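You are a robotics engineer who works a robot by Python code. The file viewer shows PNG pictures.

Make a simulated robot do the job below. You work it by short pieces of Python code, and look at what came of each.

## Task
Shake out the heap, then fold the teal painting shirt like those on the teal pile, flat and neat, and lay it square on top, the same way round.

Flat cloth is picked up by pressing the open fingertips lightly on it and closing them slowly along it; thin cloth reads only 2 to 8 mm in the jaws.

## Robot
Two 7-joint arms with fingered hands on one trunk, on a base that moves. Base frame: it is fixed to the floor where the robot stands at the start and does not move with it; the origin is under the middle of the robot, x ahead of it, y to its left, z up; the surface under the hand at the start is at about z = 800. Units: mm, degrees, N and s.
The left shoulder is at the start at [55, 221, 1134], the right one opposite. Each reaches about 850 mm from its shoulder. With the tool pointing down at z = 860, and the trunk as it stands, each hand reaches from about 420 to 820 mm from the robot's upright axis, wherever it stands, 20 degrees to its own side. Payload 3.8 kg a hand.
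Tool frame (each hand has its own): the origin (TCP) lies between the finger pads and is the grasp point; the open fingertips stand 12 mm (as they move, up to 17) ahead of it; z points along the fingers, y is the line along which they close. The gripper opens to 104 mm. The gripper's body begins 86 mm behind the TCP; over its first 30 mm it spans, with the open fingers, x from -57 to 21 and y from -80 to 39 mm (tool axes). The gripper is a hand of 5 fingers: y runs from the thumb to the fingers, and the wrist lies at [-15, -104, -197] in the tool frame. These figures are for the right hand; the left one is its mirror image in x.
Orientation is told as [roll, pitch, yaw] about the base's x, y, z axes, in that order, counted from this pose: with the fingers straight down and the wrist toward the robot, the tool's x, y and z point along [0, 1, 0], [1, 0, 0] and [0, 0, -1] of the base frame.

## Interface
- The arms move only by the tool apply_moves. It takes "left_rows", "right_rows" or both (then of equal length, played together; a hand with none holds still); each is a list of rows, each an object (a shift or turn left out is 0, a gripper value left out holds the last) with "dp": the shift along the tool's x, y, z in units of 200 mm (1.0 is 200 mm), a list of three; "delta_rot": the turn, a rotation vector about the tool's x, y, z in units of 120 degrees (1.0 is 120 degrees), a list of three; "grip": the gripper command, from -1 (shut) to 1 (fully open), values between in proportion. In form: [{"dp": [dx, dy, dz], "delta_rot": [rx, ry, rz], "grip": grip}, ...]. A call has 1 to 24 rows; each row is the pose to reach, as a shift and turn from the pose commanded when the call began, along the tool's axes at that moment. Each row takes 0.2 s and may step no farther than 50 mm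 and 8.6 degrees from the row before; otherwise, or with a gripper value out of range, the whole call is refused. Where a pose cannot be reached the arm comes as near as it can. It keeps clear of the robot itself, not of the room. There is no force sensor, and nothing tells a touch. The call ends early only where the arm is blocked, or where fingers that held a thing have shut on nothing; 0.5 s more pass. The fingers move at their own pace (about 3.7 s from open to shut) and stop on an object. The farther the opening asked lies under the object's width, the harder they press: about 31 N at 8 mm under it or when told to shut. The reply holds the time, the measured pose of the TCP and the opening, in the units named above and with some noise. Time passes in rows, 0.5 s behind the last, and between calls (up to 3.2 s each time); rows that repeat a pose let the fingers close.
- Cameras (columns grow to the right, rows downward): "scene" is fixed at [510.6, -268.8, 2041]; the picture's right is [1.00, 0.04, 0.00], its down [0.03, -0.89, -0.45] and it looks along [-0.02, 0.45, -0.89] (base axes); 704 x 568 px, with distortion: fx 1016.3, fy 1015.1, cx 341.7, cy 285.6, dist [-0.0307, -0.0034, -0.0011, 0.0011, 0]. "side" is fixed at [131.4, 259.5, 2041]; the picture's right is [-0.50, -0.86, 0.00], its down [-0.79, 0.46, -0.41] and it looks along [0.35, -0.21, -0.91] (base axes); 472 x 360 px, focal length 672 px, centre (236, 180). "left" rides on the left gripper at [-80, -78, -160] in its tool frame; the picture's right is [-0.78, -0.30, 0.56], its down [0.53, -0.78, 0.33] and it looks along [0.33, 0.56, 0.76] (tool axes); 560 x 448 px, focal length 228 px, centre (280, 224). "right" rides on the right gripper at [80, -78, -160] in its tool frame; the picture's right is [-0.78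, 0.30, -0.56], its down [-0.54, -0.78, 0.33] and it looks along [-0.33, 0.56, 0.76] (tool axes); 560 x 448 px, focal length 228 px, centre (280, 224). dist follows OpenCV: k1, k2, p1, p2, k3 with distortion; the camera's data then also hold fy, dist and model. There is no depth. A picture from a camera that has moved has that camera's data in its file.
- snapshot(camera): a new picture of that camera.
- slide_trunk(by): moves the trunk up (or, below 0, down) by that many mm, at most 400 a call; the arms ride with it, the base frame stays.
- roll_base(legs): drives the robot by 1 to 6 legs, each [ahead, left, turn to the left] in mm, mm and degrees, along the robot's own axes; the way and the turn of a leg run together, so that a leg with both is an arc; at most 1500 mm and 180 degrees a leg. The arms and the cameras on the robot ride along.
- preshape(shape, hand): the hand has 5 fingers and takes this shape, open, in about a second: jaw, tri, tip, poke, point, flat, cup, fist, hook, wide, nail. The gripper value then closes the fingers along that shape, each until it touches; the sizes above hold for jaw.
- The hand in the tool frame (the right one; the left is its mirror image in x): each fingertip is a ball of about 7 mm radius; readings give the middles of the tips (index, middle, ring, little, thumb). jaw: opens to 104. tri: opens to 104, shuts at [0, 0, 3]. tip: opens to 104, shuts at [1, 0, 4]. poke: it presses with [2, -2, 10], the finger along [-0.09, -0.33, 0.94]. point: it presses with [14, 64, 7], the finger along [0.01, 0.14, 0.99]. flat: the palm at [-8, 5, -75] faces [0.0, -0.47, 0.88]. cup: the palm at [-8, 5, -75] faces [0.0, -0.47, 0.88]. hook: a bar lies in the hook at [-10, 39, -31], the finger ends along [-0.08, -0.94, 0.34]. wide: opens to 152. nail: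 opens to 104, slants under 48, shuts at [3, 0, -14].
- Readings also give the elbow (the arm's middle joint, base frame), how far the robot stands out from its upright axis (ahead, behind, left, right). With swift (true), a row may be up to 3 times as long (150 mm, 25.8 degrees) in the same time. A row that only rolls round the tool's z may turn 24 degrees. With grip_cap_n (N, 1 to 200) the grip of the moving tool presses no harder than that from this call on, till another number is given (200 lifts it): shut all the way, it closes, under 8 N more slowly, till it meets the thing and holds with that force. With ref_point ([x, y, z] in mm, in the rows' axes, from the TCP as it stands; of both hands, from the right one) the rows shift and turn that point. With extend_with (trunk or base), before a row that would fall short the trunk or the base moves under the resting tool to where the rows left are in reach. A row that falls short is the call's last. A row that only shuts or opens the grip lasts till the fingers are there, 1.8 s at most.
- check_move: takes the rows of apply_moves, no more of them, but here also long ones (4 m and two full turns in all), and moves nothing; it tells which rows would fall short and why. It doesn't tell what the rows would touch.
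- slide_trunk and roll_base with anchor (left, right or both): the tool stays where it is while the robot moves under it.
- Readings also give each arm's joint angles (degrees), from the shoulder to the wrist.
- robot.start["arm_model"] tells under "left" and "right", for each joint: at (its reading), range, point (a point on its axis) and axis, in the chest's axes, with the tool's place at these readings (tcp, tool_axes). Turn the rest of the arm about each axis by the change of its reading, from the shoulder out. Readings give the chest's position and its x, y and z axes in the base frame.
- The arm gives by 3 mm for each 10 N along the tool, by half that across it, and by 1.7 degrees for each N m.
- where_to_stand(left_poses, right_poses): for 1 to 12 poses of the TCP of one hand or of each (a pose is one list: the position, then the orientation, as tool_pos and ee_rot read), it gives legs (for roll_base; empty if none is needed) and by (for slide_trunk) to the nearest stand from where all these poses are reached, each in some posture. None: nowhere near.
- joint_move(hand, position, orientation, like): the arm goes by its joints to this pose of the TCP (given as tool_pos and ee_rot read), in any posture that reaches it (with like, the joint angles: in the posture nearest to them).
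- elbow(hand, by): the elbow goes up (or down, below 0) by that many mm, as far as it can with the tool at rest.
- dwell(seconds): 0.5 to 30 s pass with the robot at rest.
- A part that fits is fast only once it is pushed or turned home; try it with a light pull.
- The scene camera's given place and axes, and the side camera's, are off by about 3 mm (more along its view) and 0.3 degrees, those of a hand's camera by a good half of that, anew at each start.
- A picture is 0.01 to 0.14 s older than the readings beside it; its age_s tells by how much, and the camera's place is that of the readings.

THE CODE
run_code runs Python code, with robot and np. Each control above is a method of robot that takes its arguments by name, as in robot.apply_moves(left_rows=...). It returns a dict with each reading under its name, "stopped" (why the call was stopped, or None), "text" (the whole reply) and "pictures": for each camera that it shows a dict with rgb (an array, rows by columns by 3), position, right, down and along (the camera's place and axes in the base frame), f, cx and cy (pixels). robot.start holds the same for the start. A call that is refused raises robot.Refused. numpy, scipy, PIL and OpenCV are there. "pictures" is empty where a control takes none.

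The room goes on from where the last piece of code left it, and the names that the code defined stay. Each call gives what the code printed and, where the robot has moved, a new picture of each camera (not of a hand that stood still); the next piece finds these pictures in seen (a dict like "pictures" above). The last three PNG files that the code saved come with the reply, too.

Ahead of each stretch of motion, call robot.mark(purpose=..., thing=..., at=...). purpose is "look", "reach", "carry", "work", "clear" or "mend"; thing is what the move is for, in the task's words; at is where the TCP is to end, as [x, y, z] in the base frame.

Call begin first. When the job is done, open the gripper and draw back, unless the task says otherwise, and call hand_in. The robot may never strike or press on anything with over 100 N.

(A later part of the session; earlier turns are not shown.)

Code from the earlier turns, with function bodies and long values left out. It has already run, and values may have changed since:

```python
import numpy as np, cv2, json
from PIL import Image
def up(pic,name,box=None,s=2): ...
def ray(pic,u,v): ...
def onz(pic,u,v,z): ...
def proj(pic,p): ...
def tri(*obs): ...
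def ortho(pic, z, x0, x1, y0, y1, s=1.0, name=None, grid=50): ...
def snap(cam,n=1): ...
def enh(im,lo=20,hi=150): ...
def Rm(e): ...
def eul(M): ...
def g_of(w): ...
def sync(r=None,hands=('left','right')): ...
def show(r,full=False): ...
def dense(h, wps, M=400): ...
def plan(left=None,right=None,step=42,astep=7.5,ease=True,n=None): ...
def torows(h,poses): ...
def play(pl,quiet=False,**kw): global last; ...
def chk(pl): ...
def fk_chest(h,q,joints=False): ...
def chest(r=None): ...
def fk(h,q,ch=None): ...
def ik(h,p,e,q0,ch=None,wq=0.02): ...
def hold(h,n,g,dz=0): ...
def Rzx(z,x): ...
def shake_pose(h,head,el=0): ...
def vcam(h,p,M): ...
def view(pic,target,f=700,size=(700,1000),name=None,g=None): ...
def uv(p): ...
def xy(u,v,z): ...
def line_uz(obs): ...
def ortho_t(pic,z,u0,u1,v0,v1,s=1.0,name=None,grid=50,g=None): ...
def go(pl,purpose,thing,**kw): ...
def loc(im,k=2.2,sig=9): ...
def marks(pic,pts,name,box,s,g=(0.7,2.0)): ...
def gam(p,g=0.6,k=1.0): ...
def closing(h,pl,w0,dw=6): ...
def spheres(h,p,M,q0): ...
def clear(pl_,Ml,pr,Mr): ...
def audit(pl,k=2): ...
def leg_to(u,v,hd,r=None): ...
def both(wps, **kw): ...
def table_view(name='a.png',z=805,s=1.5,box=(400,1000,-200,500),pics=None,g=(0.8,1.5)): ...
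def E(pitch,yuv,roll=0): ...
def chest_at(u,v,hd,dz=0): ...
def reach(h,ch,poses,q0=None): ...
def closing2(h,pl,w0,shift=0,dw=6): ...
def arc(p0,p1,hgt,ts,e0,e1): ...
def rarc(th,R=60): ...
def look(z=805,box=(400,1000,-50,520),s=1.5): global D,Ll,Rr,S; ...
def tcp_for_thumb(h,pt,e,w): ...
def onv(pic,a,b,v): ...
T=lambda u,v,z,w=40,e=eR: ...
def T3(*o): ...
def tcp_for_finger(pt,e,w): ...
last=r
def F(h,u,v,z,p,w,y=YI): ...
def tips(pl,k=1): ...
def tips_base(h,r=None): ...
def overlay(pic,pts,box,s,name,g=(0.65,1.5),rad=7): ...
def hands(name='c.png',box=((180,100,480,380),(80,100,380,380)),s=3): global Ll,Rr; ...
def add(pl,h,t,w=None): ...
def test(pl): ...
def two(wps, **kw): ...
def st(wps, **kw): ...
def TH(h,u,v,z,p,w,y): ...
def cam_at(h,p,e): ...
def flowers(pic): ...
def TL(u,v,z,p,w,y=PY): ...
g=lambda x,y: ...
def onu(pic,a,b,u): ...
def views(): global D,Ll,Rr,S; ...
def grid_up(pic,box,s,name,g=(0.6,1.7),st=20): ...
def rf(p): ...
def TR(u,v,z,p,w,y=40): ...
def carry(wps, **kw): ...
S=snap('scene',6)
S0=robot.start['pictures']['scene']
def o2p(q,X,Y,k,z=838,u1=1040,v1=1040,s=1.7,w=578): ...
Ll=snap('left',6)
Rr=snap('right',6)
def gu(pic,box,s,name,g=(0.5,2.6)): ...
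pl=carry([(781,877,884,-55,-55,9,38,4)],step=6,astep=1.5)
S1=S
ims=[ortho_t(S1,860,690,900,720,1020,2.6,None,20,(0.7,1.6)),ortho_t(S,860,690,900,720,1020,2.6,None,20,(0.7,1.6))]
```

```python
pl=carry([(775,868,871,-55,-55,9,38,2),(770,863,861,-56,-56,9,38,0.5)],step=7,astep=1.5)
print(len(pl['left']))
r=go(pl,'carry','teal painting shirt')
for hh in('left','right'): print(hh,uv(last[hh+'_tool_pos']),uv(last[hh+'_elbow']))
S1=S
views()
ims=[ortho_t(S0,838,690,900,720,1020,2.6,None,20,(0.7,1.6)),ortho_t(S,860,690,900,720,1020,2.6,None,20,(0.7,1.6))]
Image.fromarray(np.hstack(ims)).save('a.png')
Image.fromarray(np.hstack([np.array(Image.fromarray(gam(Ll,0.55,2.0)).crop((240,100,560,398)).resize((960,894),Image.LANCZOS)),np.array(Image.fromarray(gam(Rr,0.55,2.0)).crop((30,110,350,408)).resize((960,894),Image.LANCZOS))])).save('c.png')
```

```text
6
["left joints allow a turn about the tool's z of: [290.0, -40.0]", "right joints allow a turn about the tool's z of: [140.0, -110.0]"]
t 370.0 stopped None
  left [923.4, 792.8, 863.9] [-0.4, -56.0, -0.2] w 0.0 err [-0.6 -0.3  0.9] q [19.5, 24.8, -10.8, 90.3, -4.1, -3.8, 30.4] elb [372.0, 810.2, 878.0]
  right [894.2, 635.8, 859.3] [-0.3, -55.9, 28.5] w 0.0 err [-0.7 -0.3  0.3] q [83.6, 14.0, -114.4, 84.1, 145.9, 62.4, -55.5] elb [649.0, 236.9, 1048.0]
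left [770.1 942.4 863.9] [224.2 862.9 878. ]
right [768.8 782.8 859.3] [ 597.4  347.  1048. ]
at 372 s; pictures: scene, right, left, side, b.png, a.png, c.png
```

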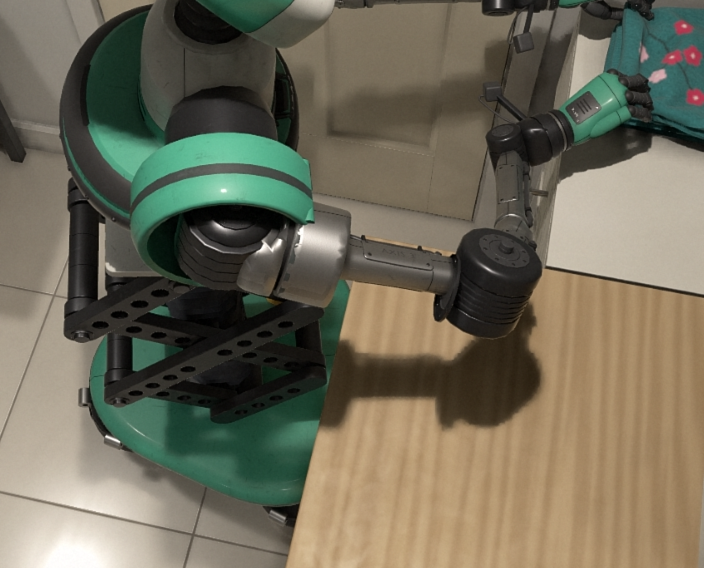

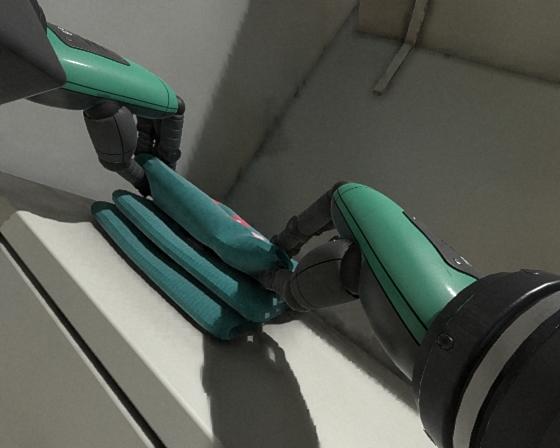

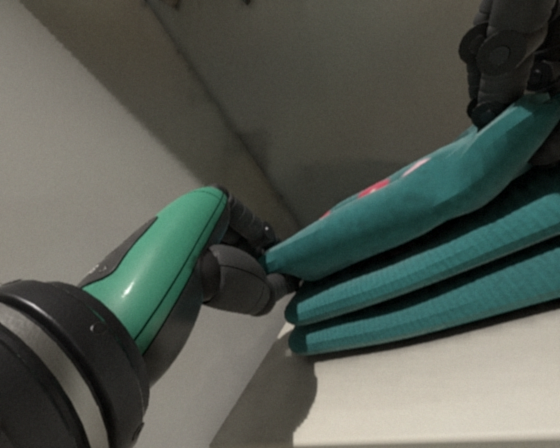

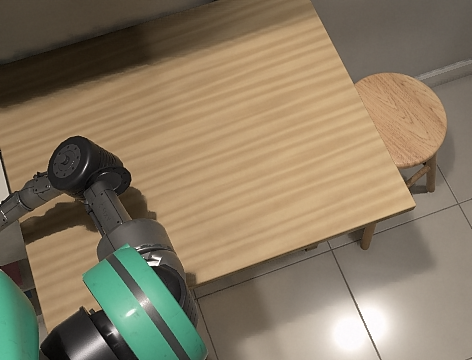

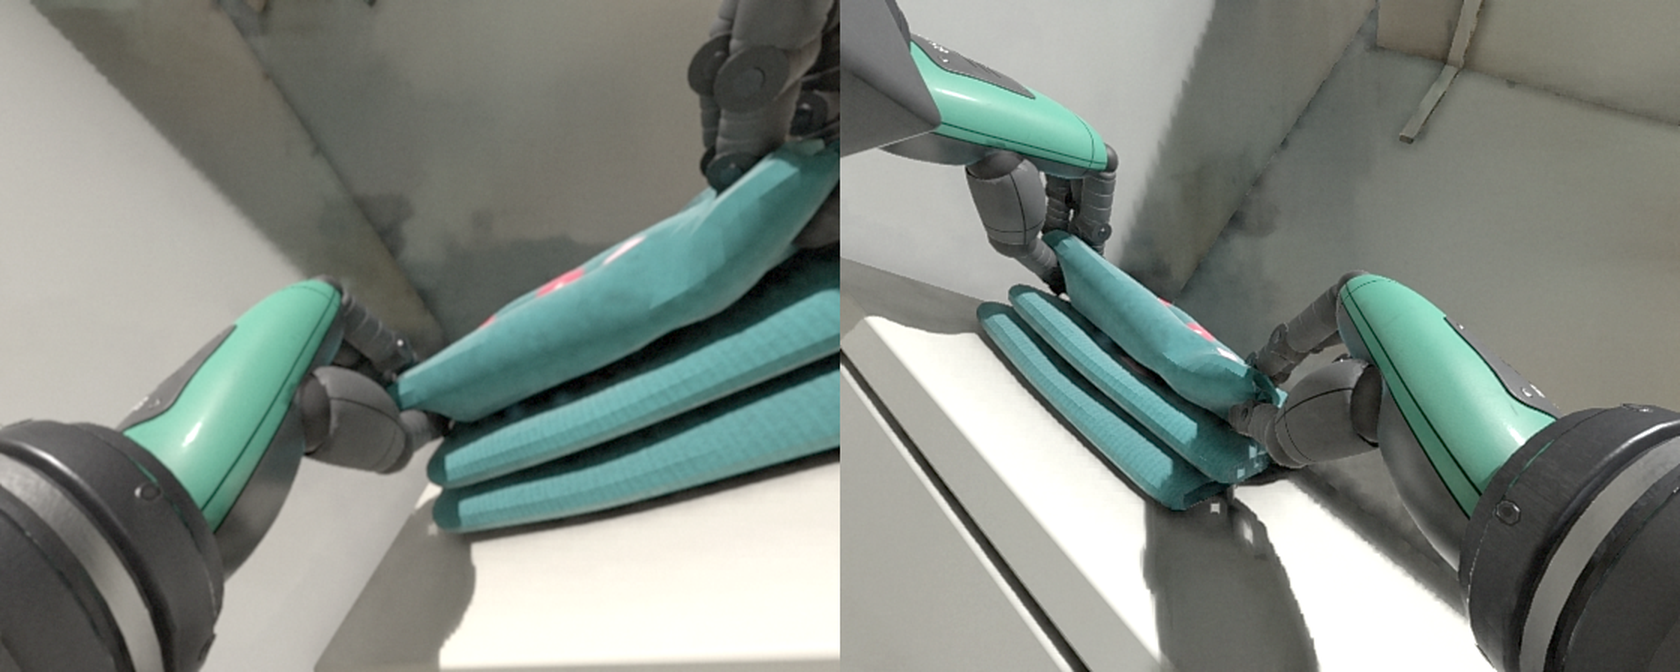

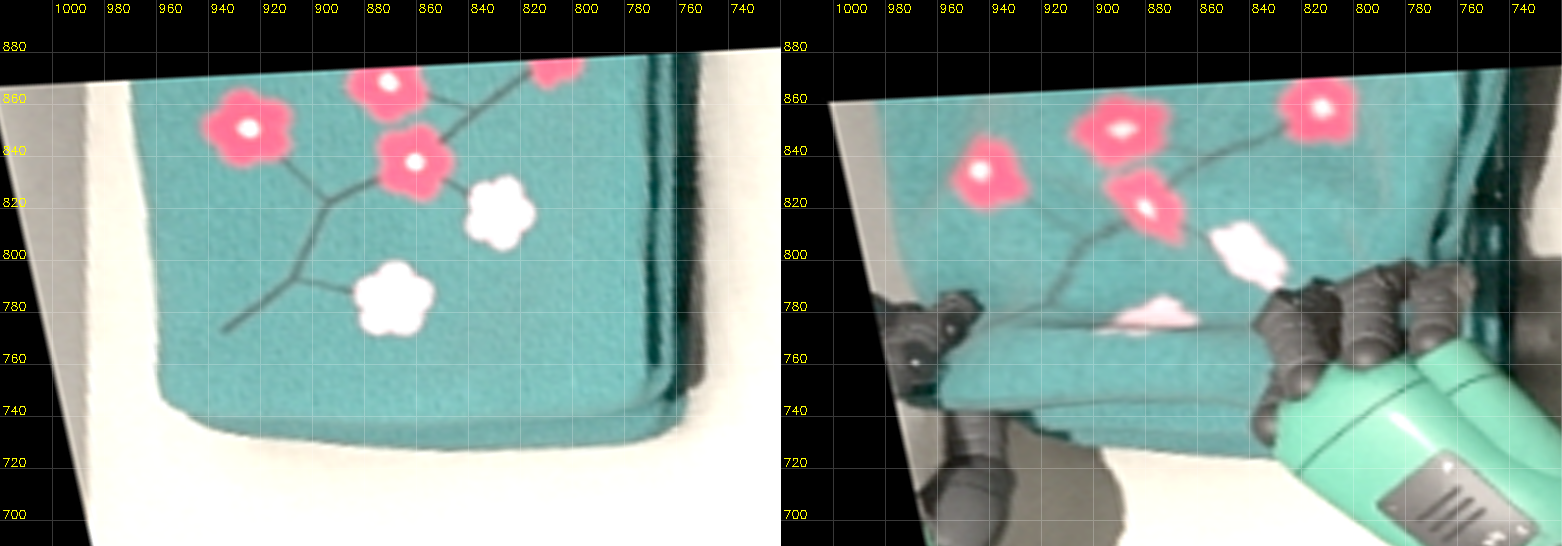

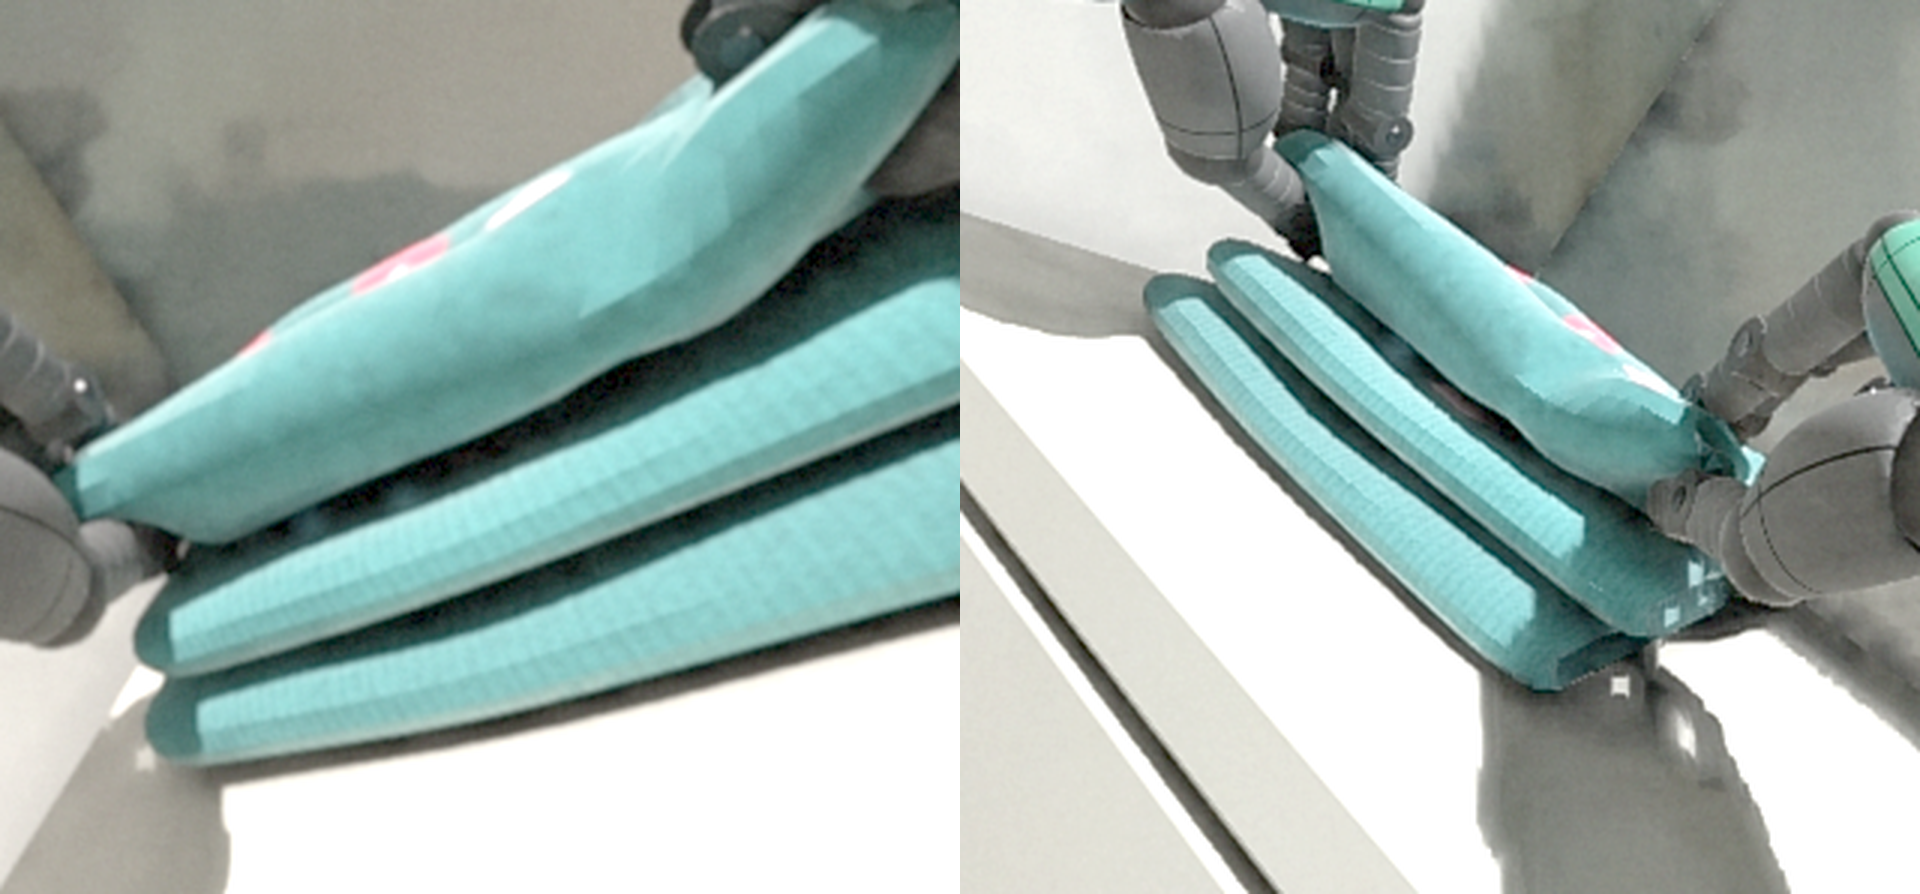

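```python
fs=flowers(S);print(fs)
for c_,n_ in fs:
    print(c_,[ (z,np.round(proj(Ll,onz(S,*c_,z))).tolist(),np.round(proj(Rr,onz(S,*c_,z))).tolist()) for z in (855,865,875,885)])
Image.fromarray(np.hstack([gu(Ll,(310,130,450,240),6,None,(0.6,1.8)),gu(Rr,(170,170,310,280),6,None,(0.6,1.8))])).save('a.png')
gu(S,(600,0,704,150),8,'c.png',(0.7,1.5))
```

```text
[([682.6, 27.3], 198), ([684.1, 56.1], 508), ([643.4, 54.5], 37), ([657.4, 75.5], 102), ([695.0, 96.7], 250)]
[682.6, 27.3] [(855, [312.0, 251.0], [191.0, 200.0]), (865, [313.0, 240.0], [199.0, 197.0]), (875, [314.0, 228.0], [208.0, 193.0]), (885, [315.0, 216.0], [216.0, 190.0])]
[684.1, 56.1] [(855, [358.0, 225.0], [222.0, 222.0]), (865, [360.0, 212.0], [231.0, 219.0]), (875, [362.0, 199.0], [240.0, 216.0]), (885, [364.0, 184.0], [249.0, 212.0])]
[643.4, 54.5] [(855, [360.0, 238.0], [201.0, 215.0]), (865, [362.0, 221.0], [212.0, 211.0]), (875, [365.0, 203.0], [223.0, 206.0]), (885, [369.0, 184.0], [234.0, 202.0])]
[657.4, 75.5] [(855, [404.0, 207.0], [236.0, 237.0]), (865, [408.0, 190.0], [246.0, 233.0]), (875, [412.0, 171.0], [257.0, 229.0]), (885, [417.0, 152.0], [268.0, 225.0])]
[695.0, 96.7] [(855, [430.0, 180.0], [270.0, 255.0]), (865, [434.0, 165.0], [280.0, 252.0]), (875, [438.0, 150.0], [289.0, 249.0]), (885, [442.0, 133.0], [299.0, 246.0])]
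at 372 s; pictures: a.png, c.png
```

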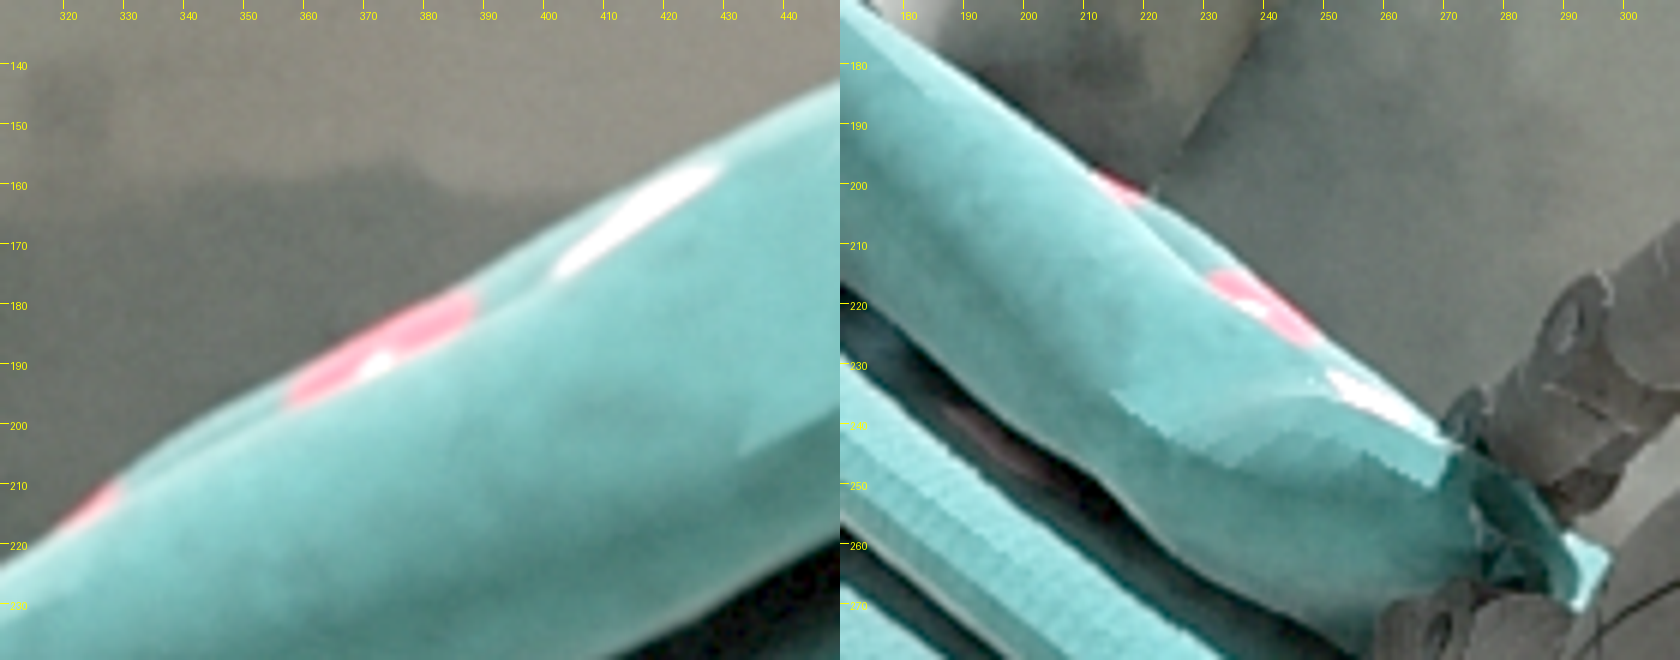

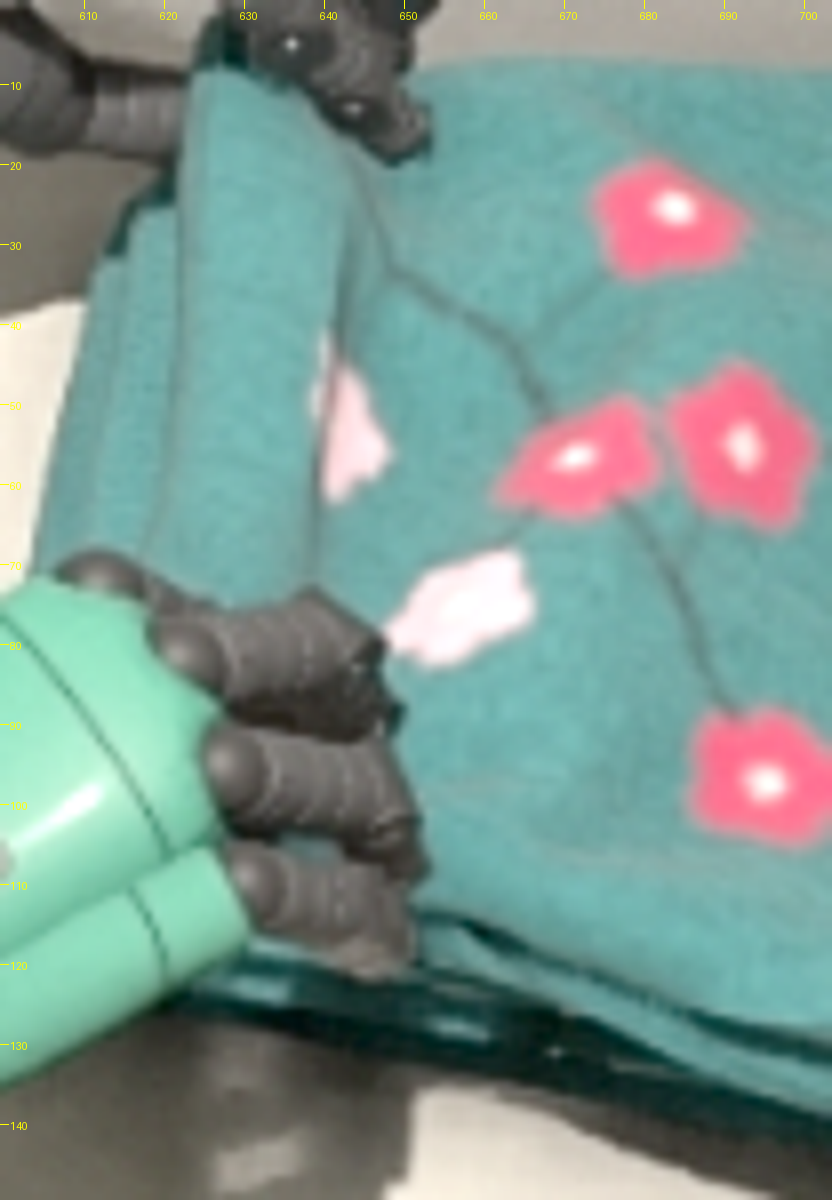

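```python
for hh in('left','right'):
    print(hh,[uv(t).round().tolist() for t in tips_base(hh)],last[hh+'_fingertips'])
print(uv(TL(764,941,850,-56,0,9.5)[0]),uv(TR(764,780,846,-56,0,38.5)[0]))
```

```text
left [[778.0, 937.0, 865.0], [773.0, 957.0, 864.0], [765.0, 970.0, 862.0], [754.0, 985.0, 871.0], [766.0, 942.0, 852.0]] [[-6.2, 4.3, 5.0], [13.6, 3.6, 4.3], [27.8, -2.2, 0.8], [44.2, 1.0, -11.4], [0.4, -12.0, 3.0]]
right [[771.0, 794.0, 862.0], [778.0, 784.0, 862.0], [786.0, 761.0, 859.0], [787.0, 744.0, 867.0], [764.0, 782.0, 848.0]] [[7.0, 7.4, 5.1], [-5.2, 6.7, 5.1], [-27.6, -0.2, -0.3], [-41.5, 1.2, -12.0], [2.3, -11.7, 2.4]]
[766.  941.3 858.3] [765.6 781.2 854.3]
at 372 s; pictures: none, as the robot has not moved
```

```python
pl={'left':[],'right':[]}
ws=[12,17,22,27,32,37,42,47,52,57,62]
bk=[0,0,0,2,6,12,20,30,41,52,60]
for w_,b_ in zip(ws,bk):
    add(pl,'left',TL(766-b_,942+0.12*b_,852.5,-56,w_,9.5))
    add(pl,'right',TR(764-b_,782-0.3*b_,848.5,-56,w_,38.5))
audit(pl,4)
r=go(pl,'clear','teal painting shirt')
for hh in('left','right'): print(hh,uv(last[hh+'_tool_pos']),uv(last[hh+'_elbow']),uv(tips_base(hh)[4]))
S1=S
views()
ims=[ortho_t(S0,838,690,900,720,1020,2.6,None,20,(0.7,1.6)),ortho_t(S,860,690,900,720,1020,2.6,None,20,(0.7,1.6))]
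Image.fromarray(np.hstack(ims)).save('a.png')
Image.fromarray(np.hstack([np.array(Image.fromarray(gam(Ll,0.55,2.0)).crop((240,120,560,418)).resize((960,894),Image.LANCZOS)),np.array(Image.fromarray(gam(Rr,0.55,2.0)).crop((60,110,380,408)).resize((960,894),Image.LANCZOS))])).save('c.png')
```

```text
[771.3 942.9 865.8] [768.2 785.3 861.8] sep 158 (40, (6, 6), 0.0, 0.0)
[770.8 944.5 874.1] [766.6 787.  870.1] sep 158 (41, (6, 6), 0.0, 0.0)
[741.3 949.6 882.4] [735.9 780.  878.4] sep 170 (53, (6, 6), 0.0, 0.0)
[725.1 952.4 886.5] [719.1 776.  882.5] sep 177 (59, (6, 6), 0.0, 0.0)
["left joints allow a turn about the tool's z of: [280.0, -40.0]", "right joints allow a turn about the tool's z of: [140.0, -310.0]"]
t 377.2 stopped None
  left [880.0, 810.1, 886.8] [0.3, -56.0, -0.7] w 61.6 err [-0.8 -0.4  0.3] q [11.2, 31.4, -6.7, 102.0, -1.1, -7.2, 32.4] elb [330.0, 835.9, 885.1]
  right [843.9, 637.8, 883.2] [-0.3, -55.8, 28.4] w 61.4 err [-0.2 -0.1  0.7] q [85.0, 16.6, -113.6, 96.8, 148.9, 70.1, -62.4] elb [651.0, 224.9, 1054.0]
left [724.3 951.9 886.8] [178.3 880.8 885.1] [706.  949.8 852.6]
right [719.  775.9 883.2] [ 601.5  335.6 1054. ] [703.7 763.2 849.2]
at 377 s; pictures: scene, right, left, side, b.png, a.png, c.png
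```

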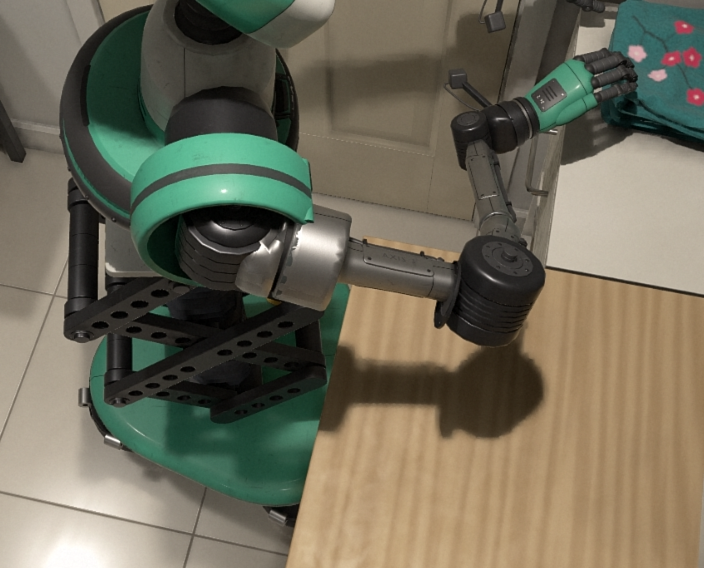

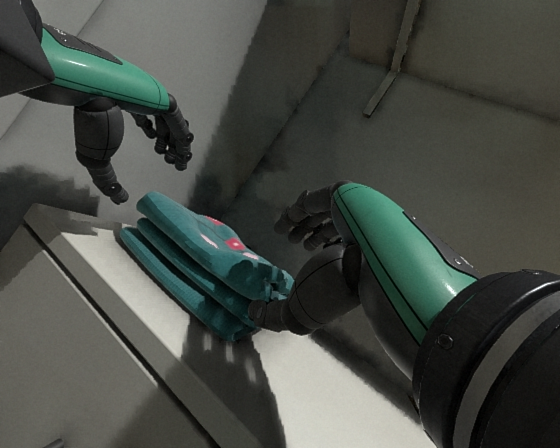

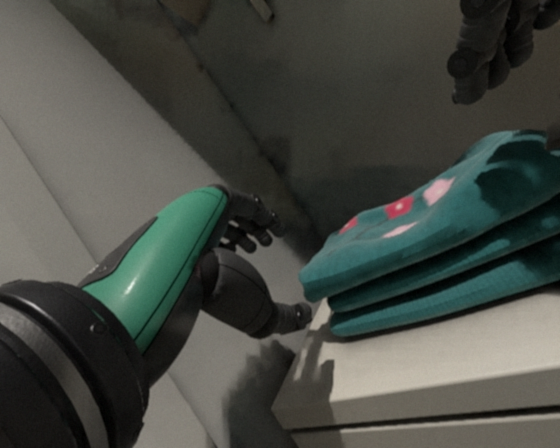

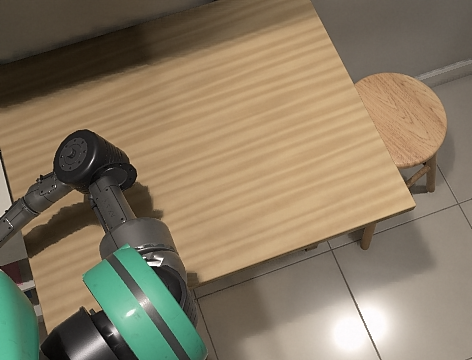

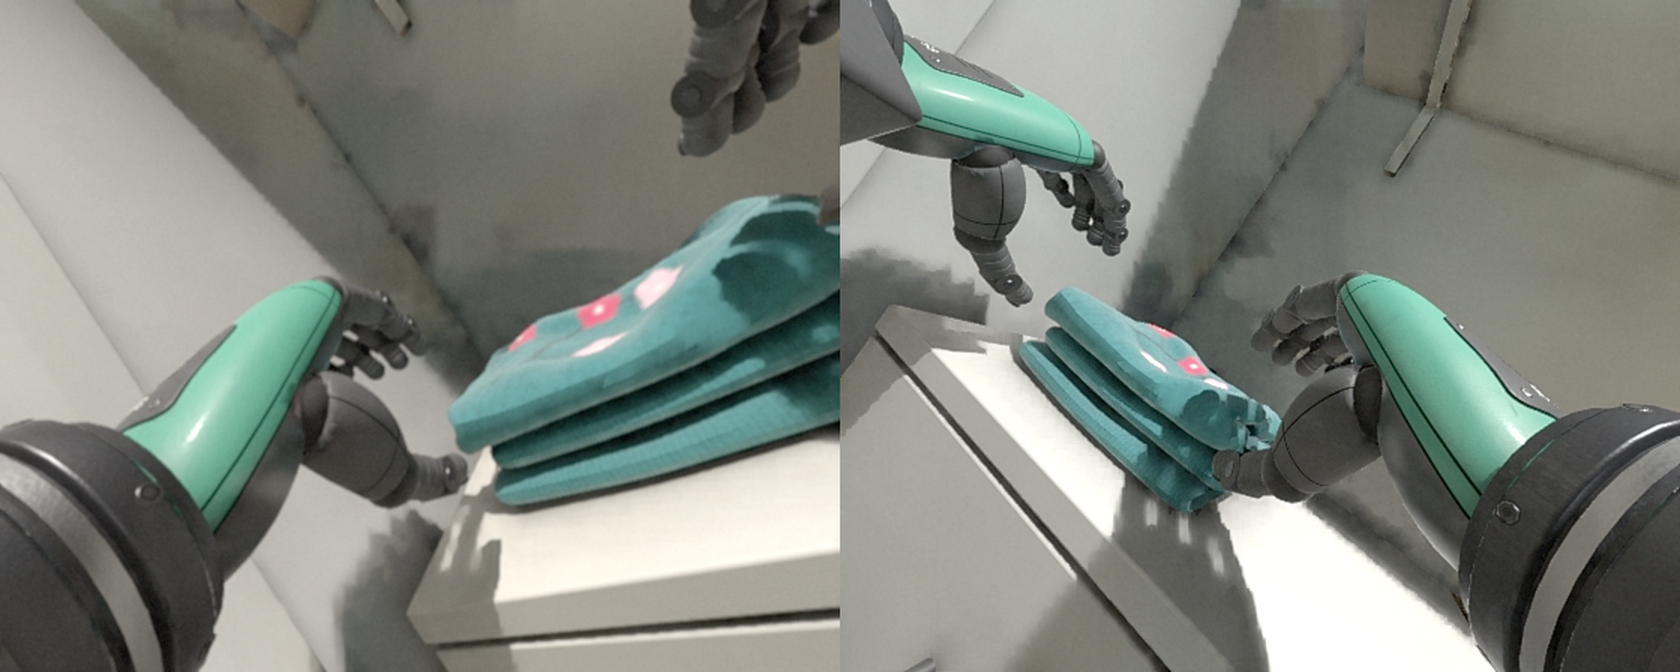

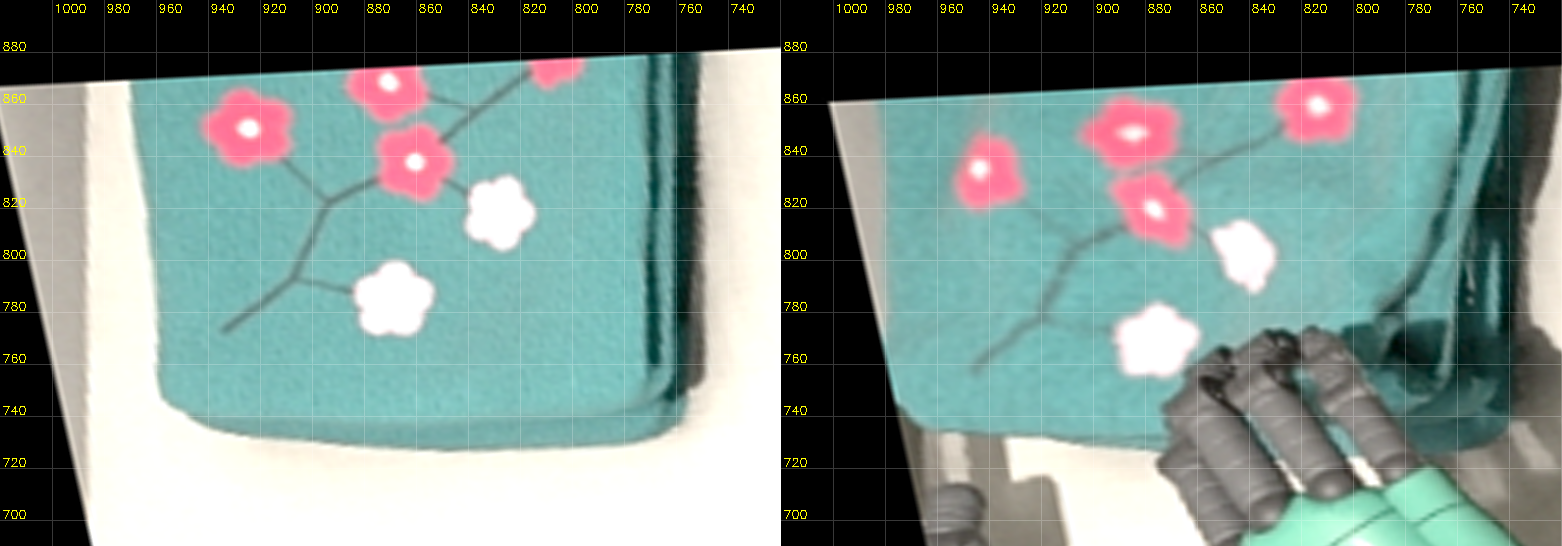

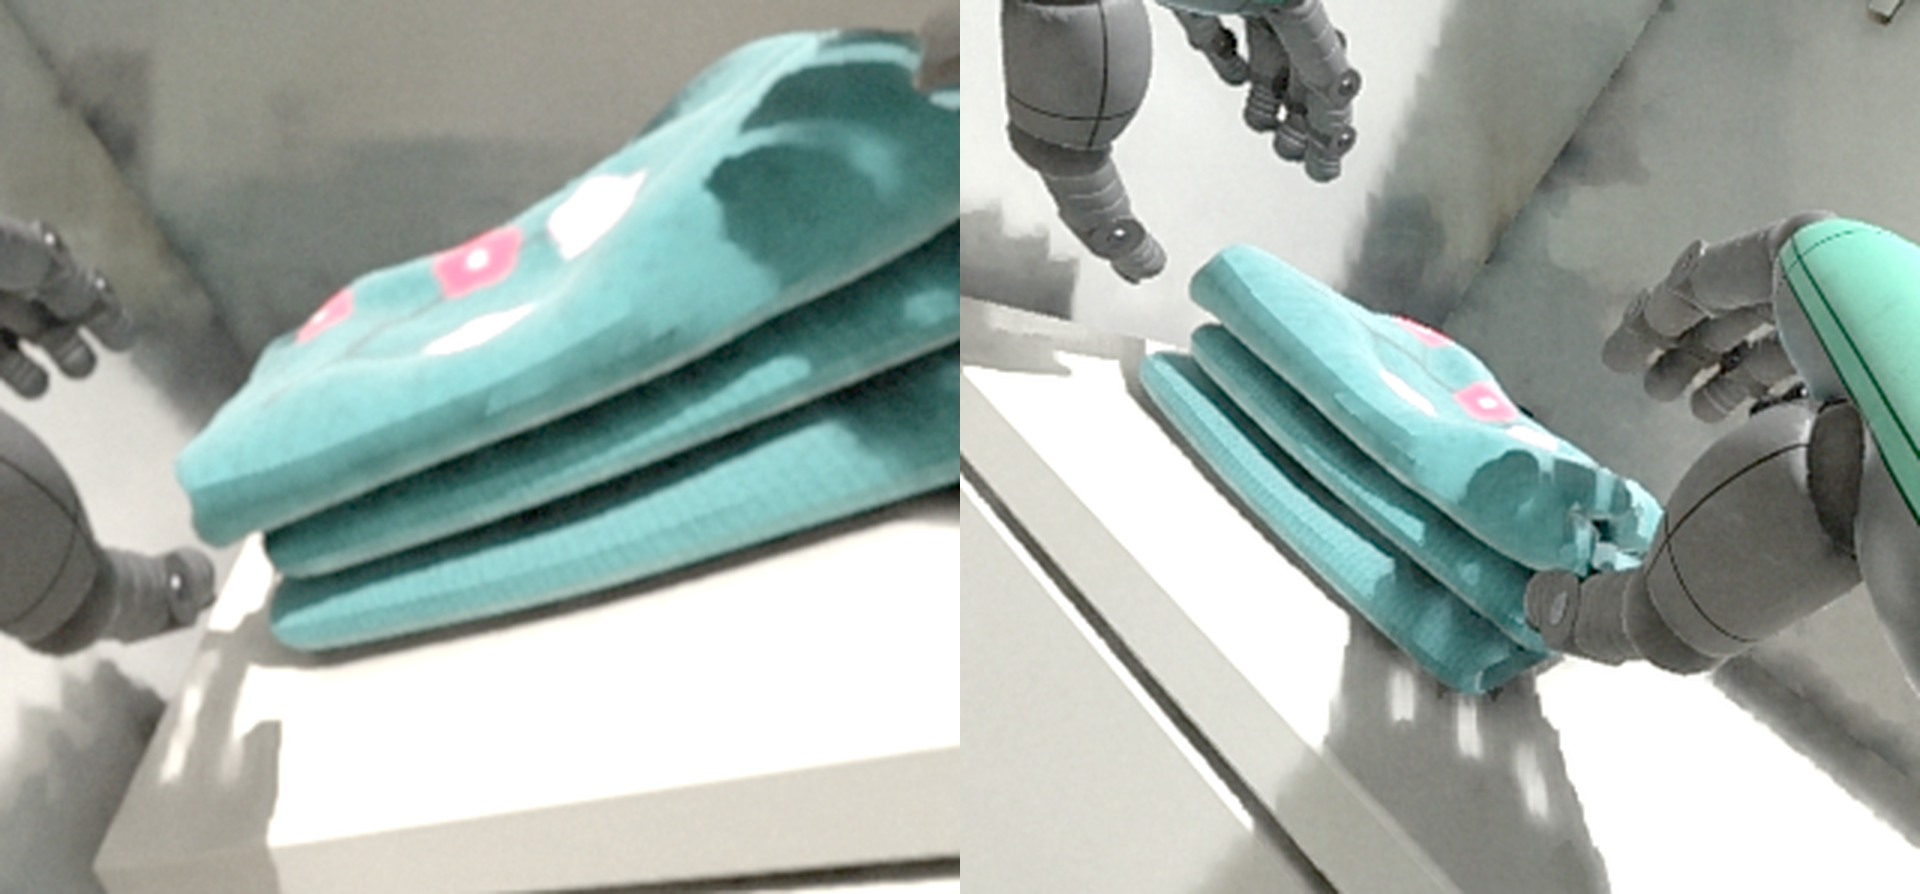

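```python
pl=plan(left=[(xy(722,950,925),E(-46,9),70),(xy(765,945,975),E(-26,9),80)],right=[(xy(717,778,921),E(-46,38),70),(xy(765,785,971),E(-26,38),80)],step=30,astep=6)
audit(pl,3)
r=go(pl,'reach','teal painting shirt')
for hh in('left','right'): print(hh,uv(last[hh+'_tool_pos']),uv(last[hh+'_elbow']),uv(tips_base(hh)[4]))
views()
ims=[ortho_t(q,z_,700,1020,710,1020,1.9,None,20,(0.55,2.0)) for q,z_ in ((S,860),(Ll,858),(Rr,854))]
Image.fromarray(np.hstack(ims)).save('a.png')
```

```text
[723.1 951.8 897.1] [718.  776.7 893.1] sep 175 (57, (6, 6), 0.0, 0.0)
[729.1 948.1 947.1] [724.9 779.3 943.1] sep 169 (45, (6, 6), 0.1, 1.2)
[765. 945. 975.] [765. 785. 971.] sep 160 (27, (6, 6), 0.1, 6.5)
[765. 945. 975.] [765. 785. 971.] sep 160 (27, (6, 6), 0.1, 6.5)
NOT RUN right hand would fall short: row 5, 6, 7 (row 5: the arm would meet the robot's body; short by 6.0 mm and 2.0 degrees; another posture of the arm reaches the last pose; with extend_with the robot looks for a place from which the rows are in reach)
left fingertips at the last pose, as now bent (base frame): [[954.0, 789.0, 989.0], [953.0, 806.0, 989.0], [953.0, 823.0, 993.0], [950.0, 837.0, 1005.0], [884.0, 796.0, 956.0]]
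right fingertips at the last pose, as now bent (base frame): [[919.0, 660.0, 985.0], [927.0, 645.0, 985.0], [934.0, 630.0, 989.0], [936.0, 615.0, 1000.0], [861.0, 622.0, 952.0]]
left [724.3 951.9 886.8] [178.3 880.8 885.1] [706.  949.8 852.6]
right [719.  775.9 883.2] [ 601.5  335.6 1054. ] [703.7 763.2 849.2]
at 377 s; pictures: scene, side, b.png, a.png
```

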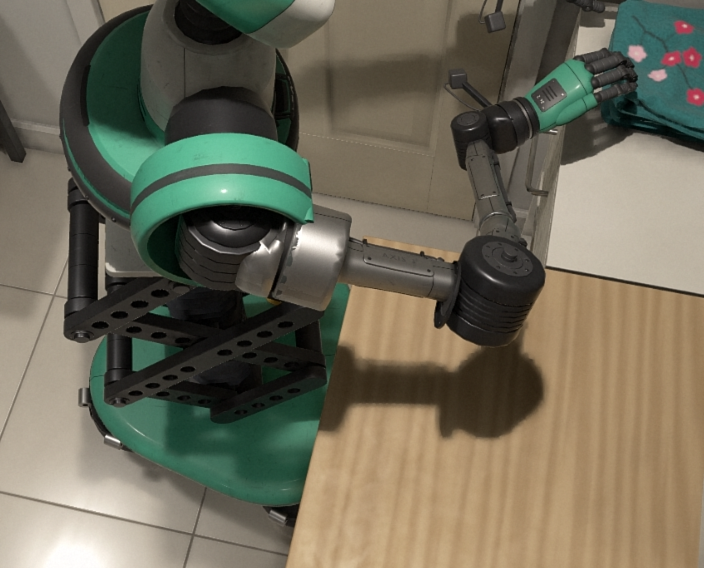

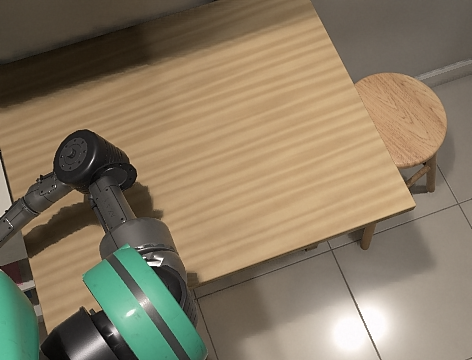

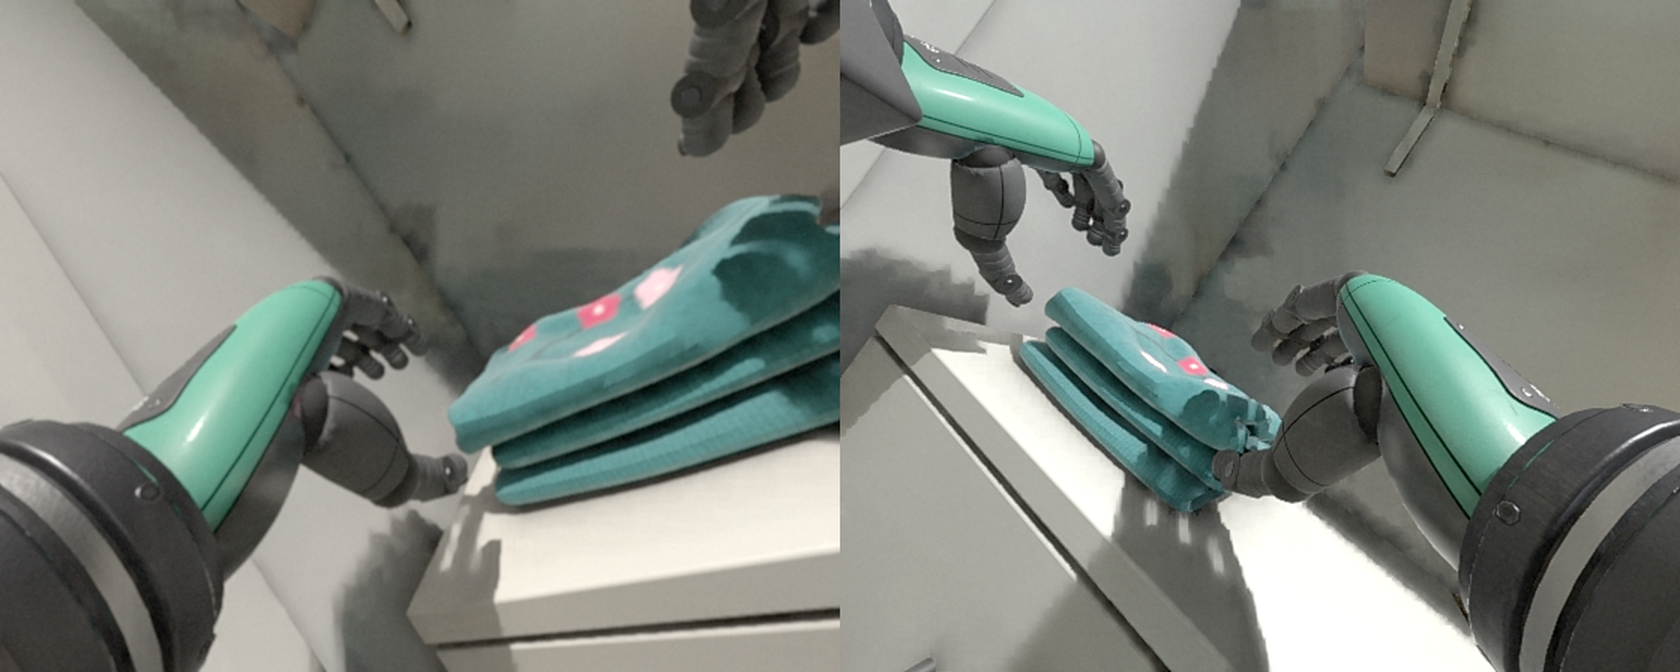

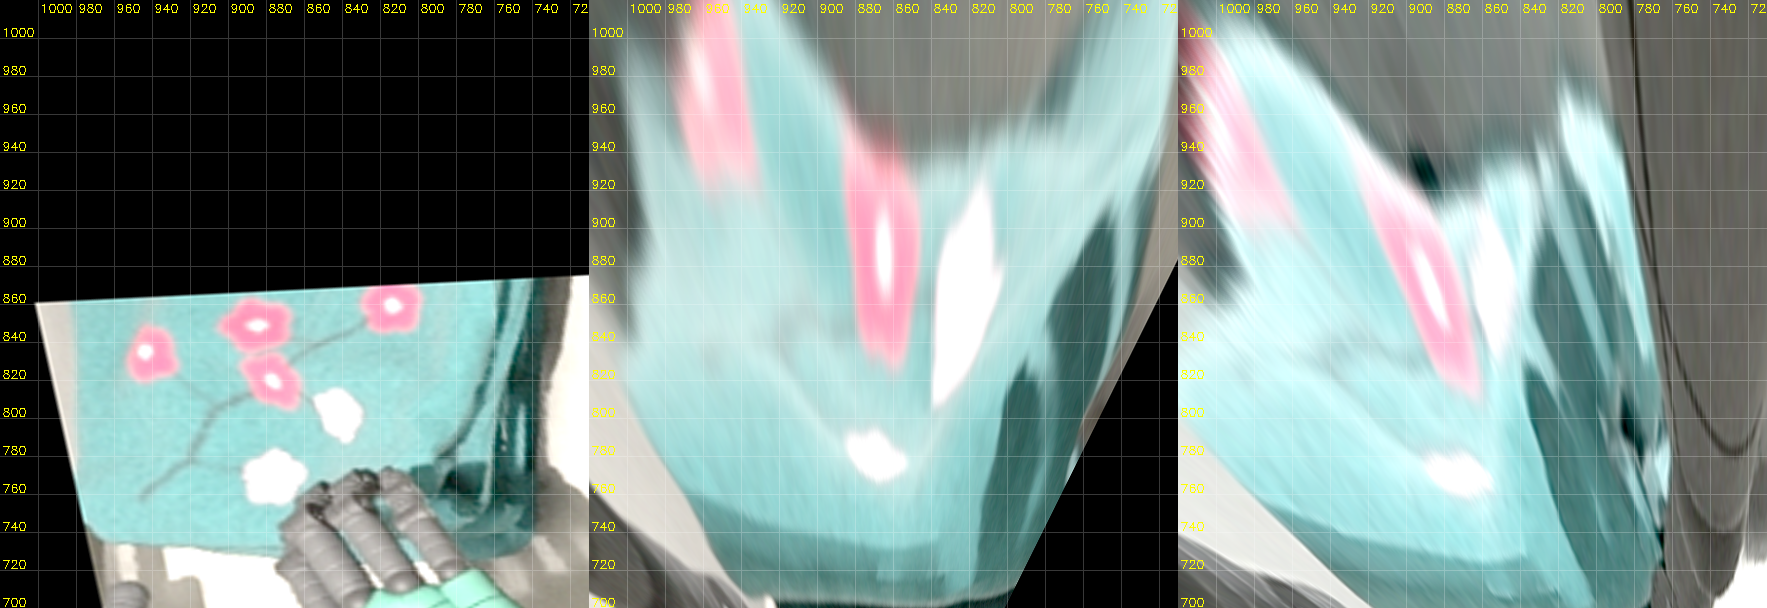

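```python
pl=plan(left=[(xy(722,950,925),E(-46,9),70),(xy(785,950,970),E(-24,9),80)],right=[(xy(718,772,920),E(-52,38),70),(xy(745,745,955),E(-45,38),80)],step=30,astep=6)
audit(pl,3)
r=go(pl,'reach','teal painting shirt')
for hh in('left','right'): print(hh,uv(last[hh+'_tool_pos']),uv(last[hh+'_elbow']),uv(tips_base(hh)[4]))
views()
ims=[ortho_t(q,z_,700,1020,710,1020,1.9,None,20,(0.55,1.6)) for q,z_ in ((S,860),(Ll,858),(Rr,854))]
Image.fromarray(np.hstack(ims)).save('a.png')
```

```text
[723.1 951.7 898.1] [718.1 775.4 894.2] sep 176 (59, (6, 6), 0.0, 0.0)
[733.3 948.9 947.6] [723.1 764.7 939.3] sep 185 (79, (6, 6), 0.1, 0.1)
[785. 950. 970.] [745. 745. 955.] sep 209 (99, (6, 2), 0.1, 1.6)
[785. 950. 970.] [745. 745. 955.] sep 209 (99, (6, 2), 0.1, 1.6)
["left joints allow a turn about the tool's z of: [100.0, -140.0]", "right joints allow a turn about the tool's z of: [70.0, 0.0]"]
t 379.1 stopped None
  left [937.7, 795.7, 971.6] [0.0, -23.8, -1.2] w 81.3 err [-1.7 -1.9  1.6] q [56.2, 44.2, -34.0, 92.4, 39.5, -53.8, 21.6] elb [463.0, 897.0, 1004.2]
  right [863.0, 600.0, 956.3] [0.0, -44.9, 27.8] w 80.2 err [-1.1 -2.8  1.3] q [47.3, 19.5, -55.6, 108.3, 164.3, 52.6, -124.6] elb [566.9, 195.9, 924.2]
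left [783.6 947.8 971.6] [ 298.5  964.3 1004.2] [741.7 941.8 948.9]
right [744.4 742.  956.3] [523.8 292.3 924.2] [719.2 722.5 919.7]
at 379 s; pictures: scene, right, left, side, b.png, a.png
```

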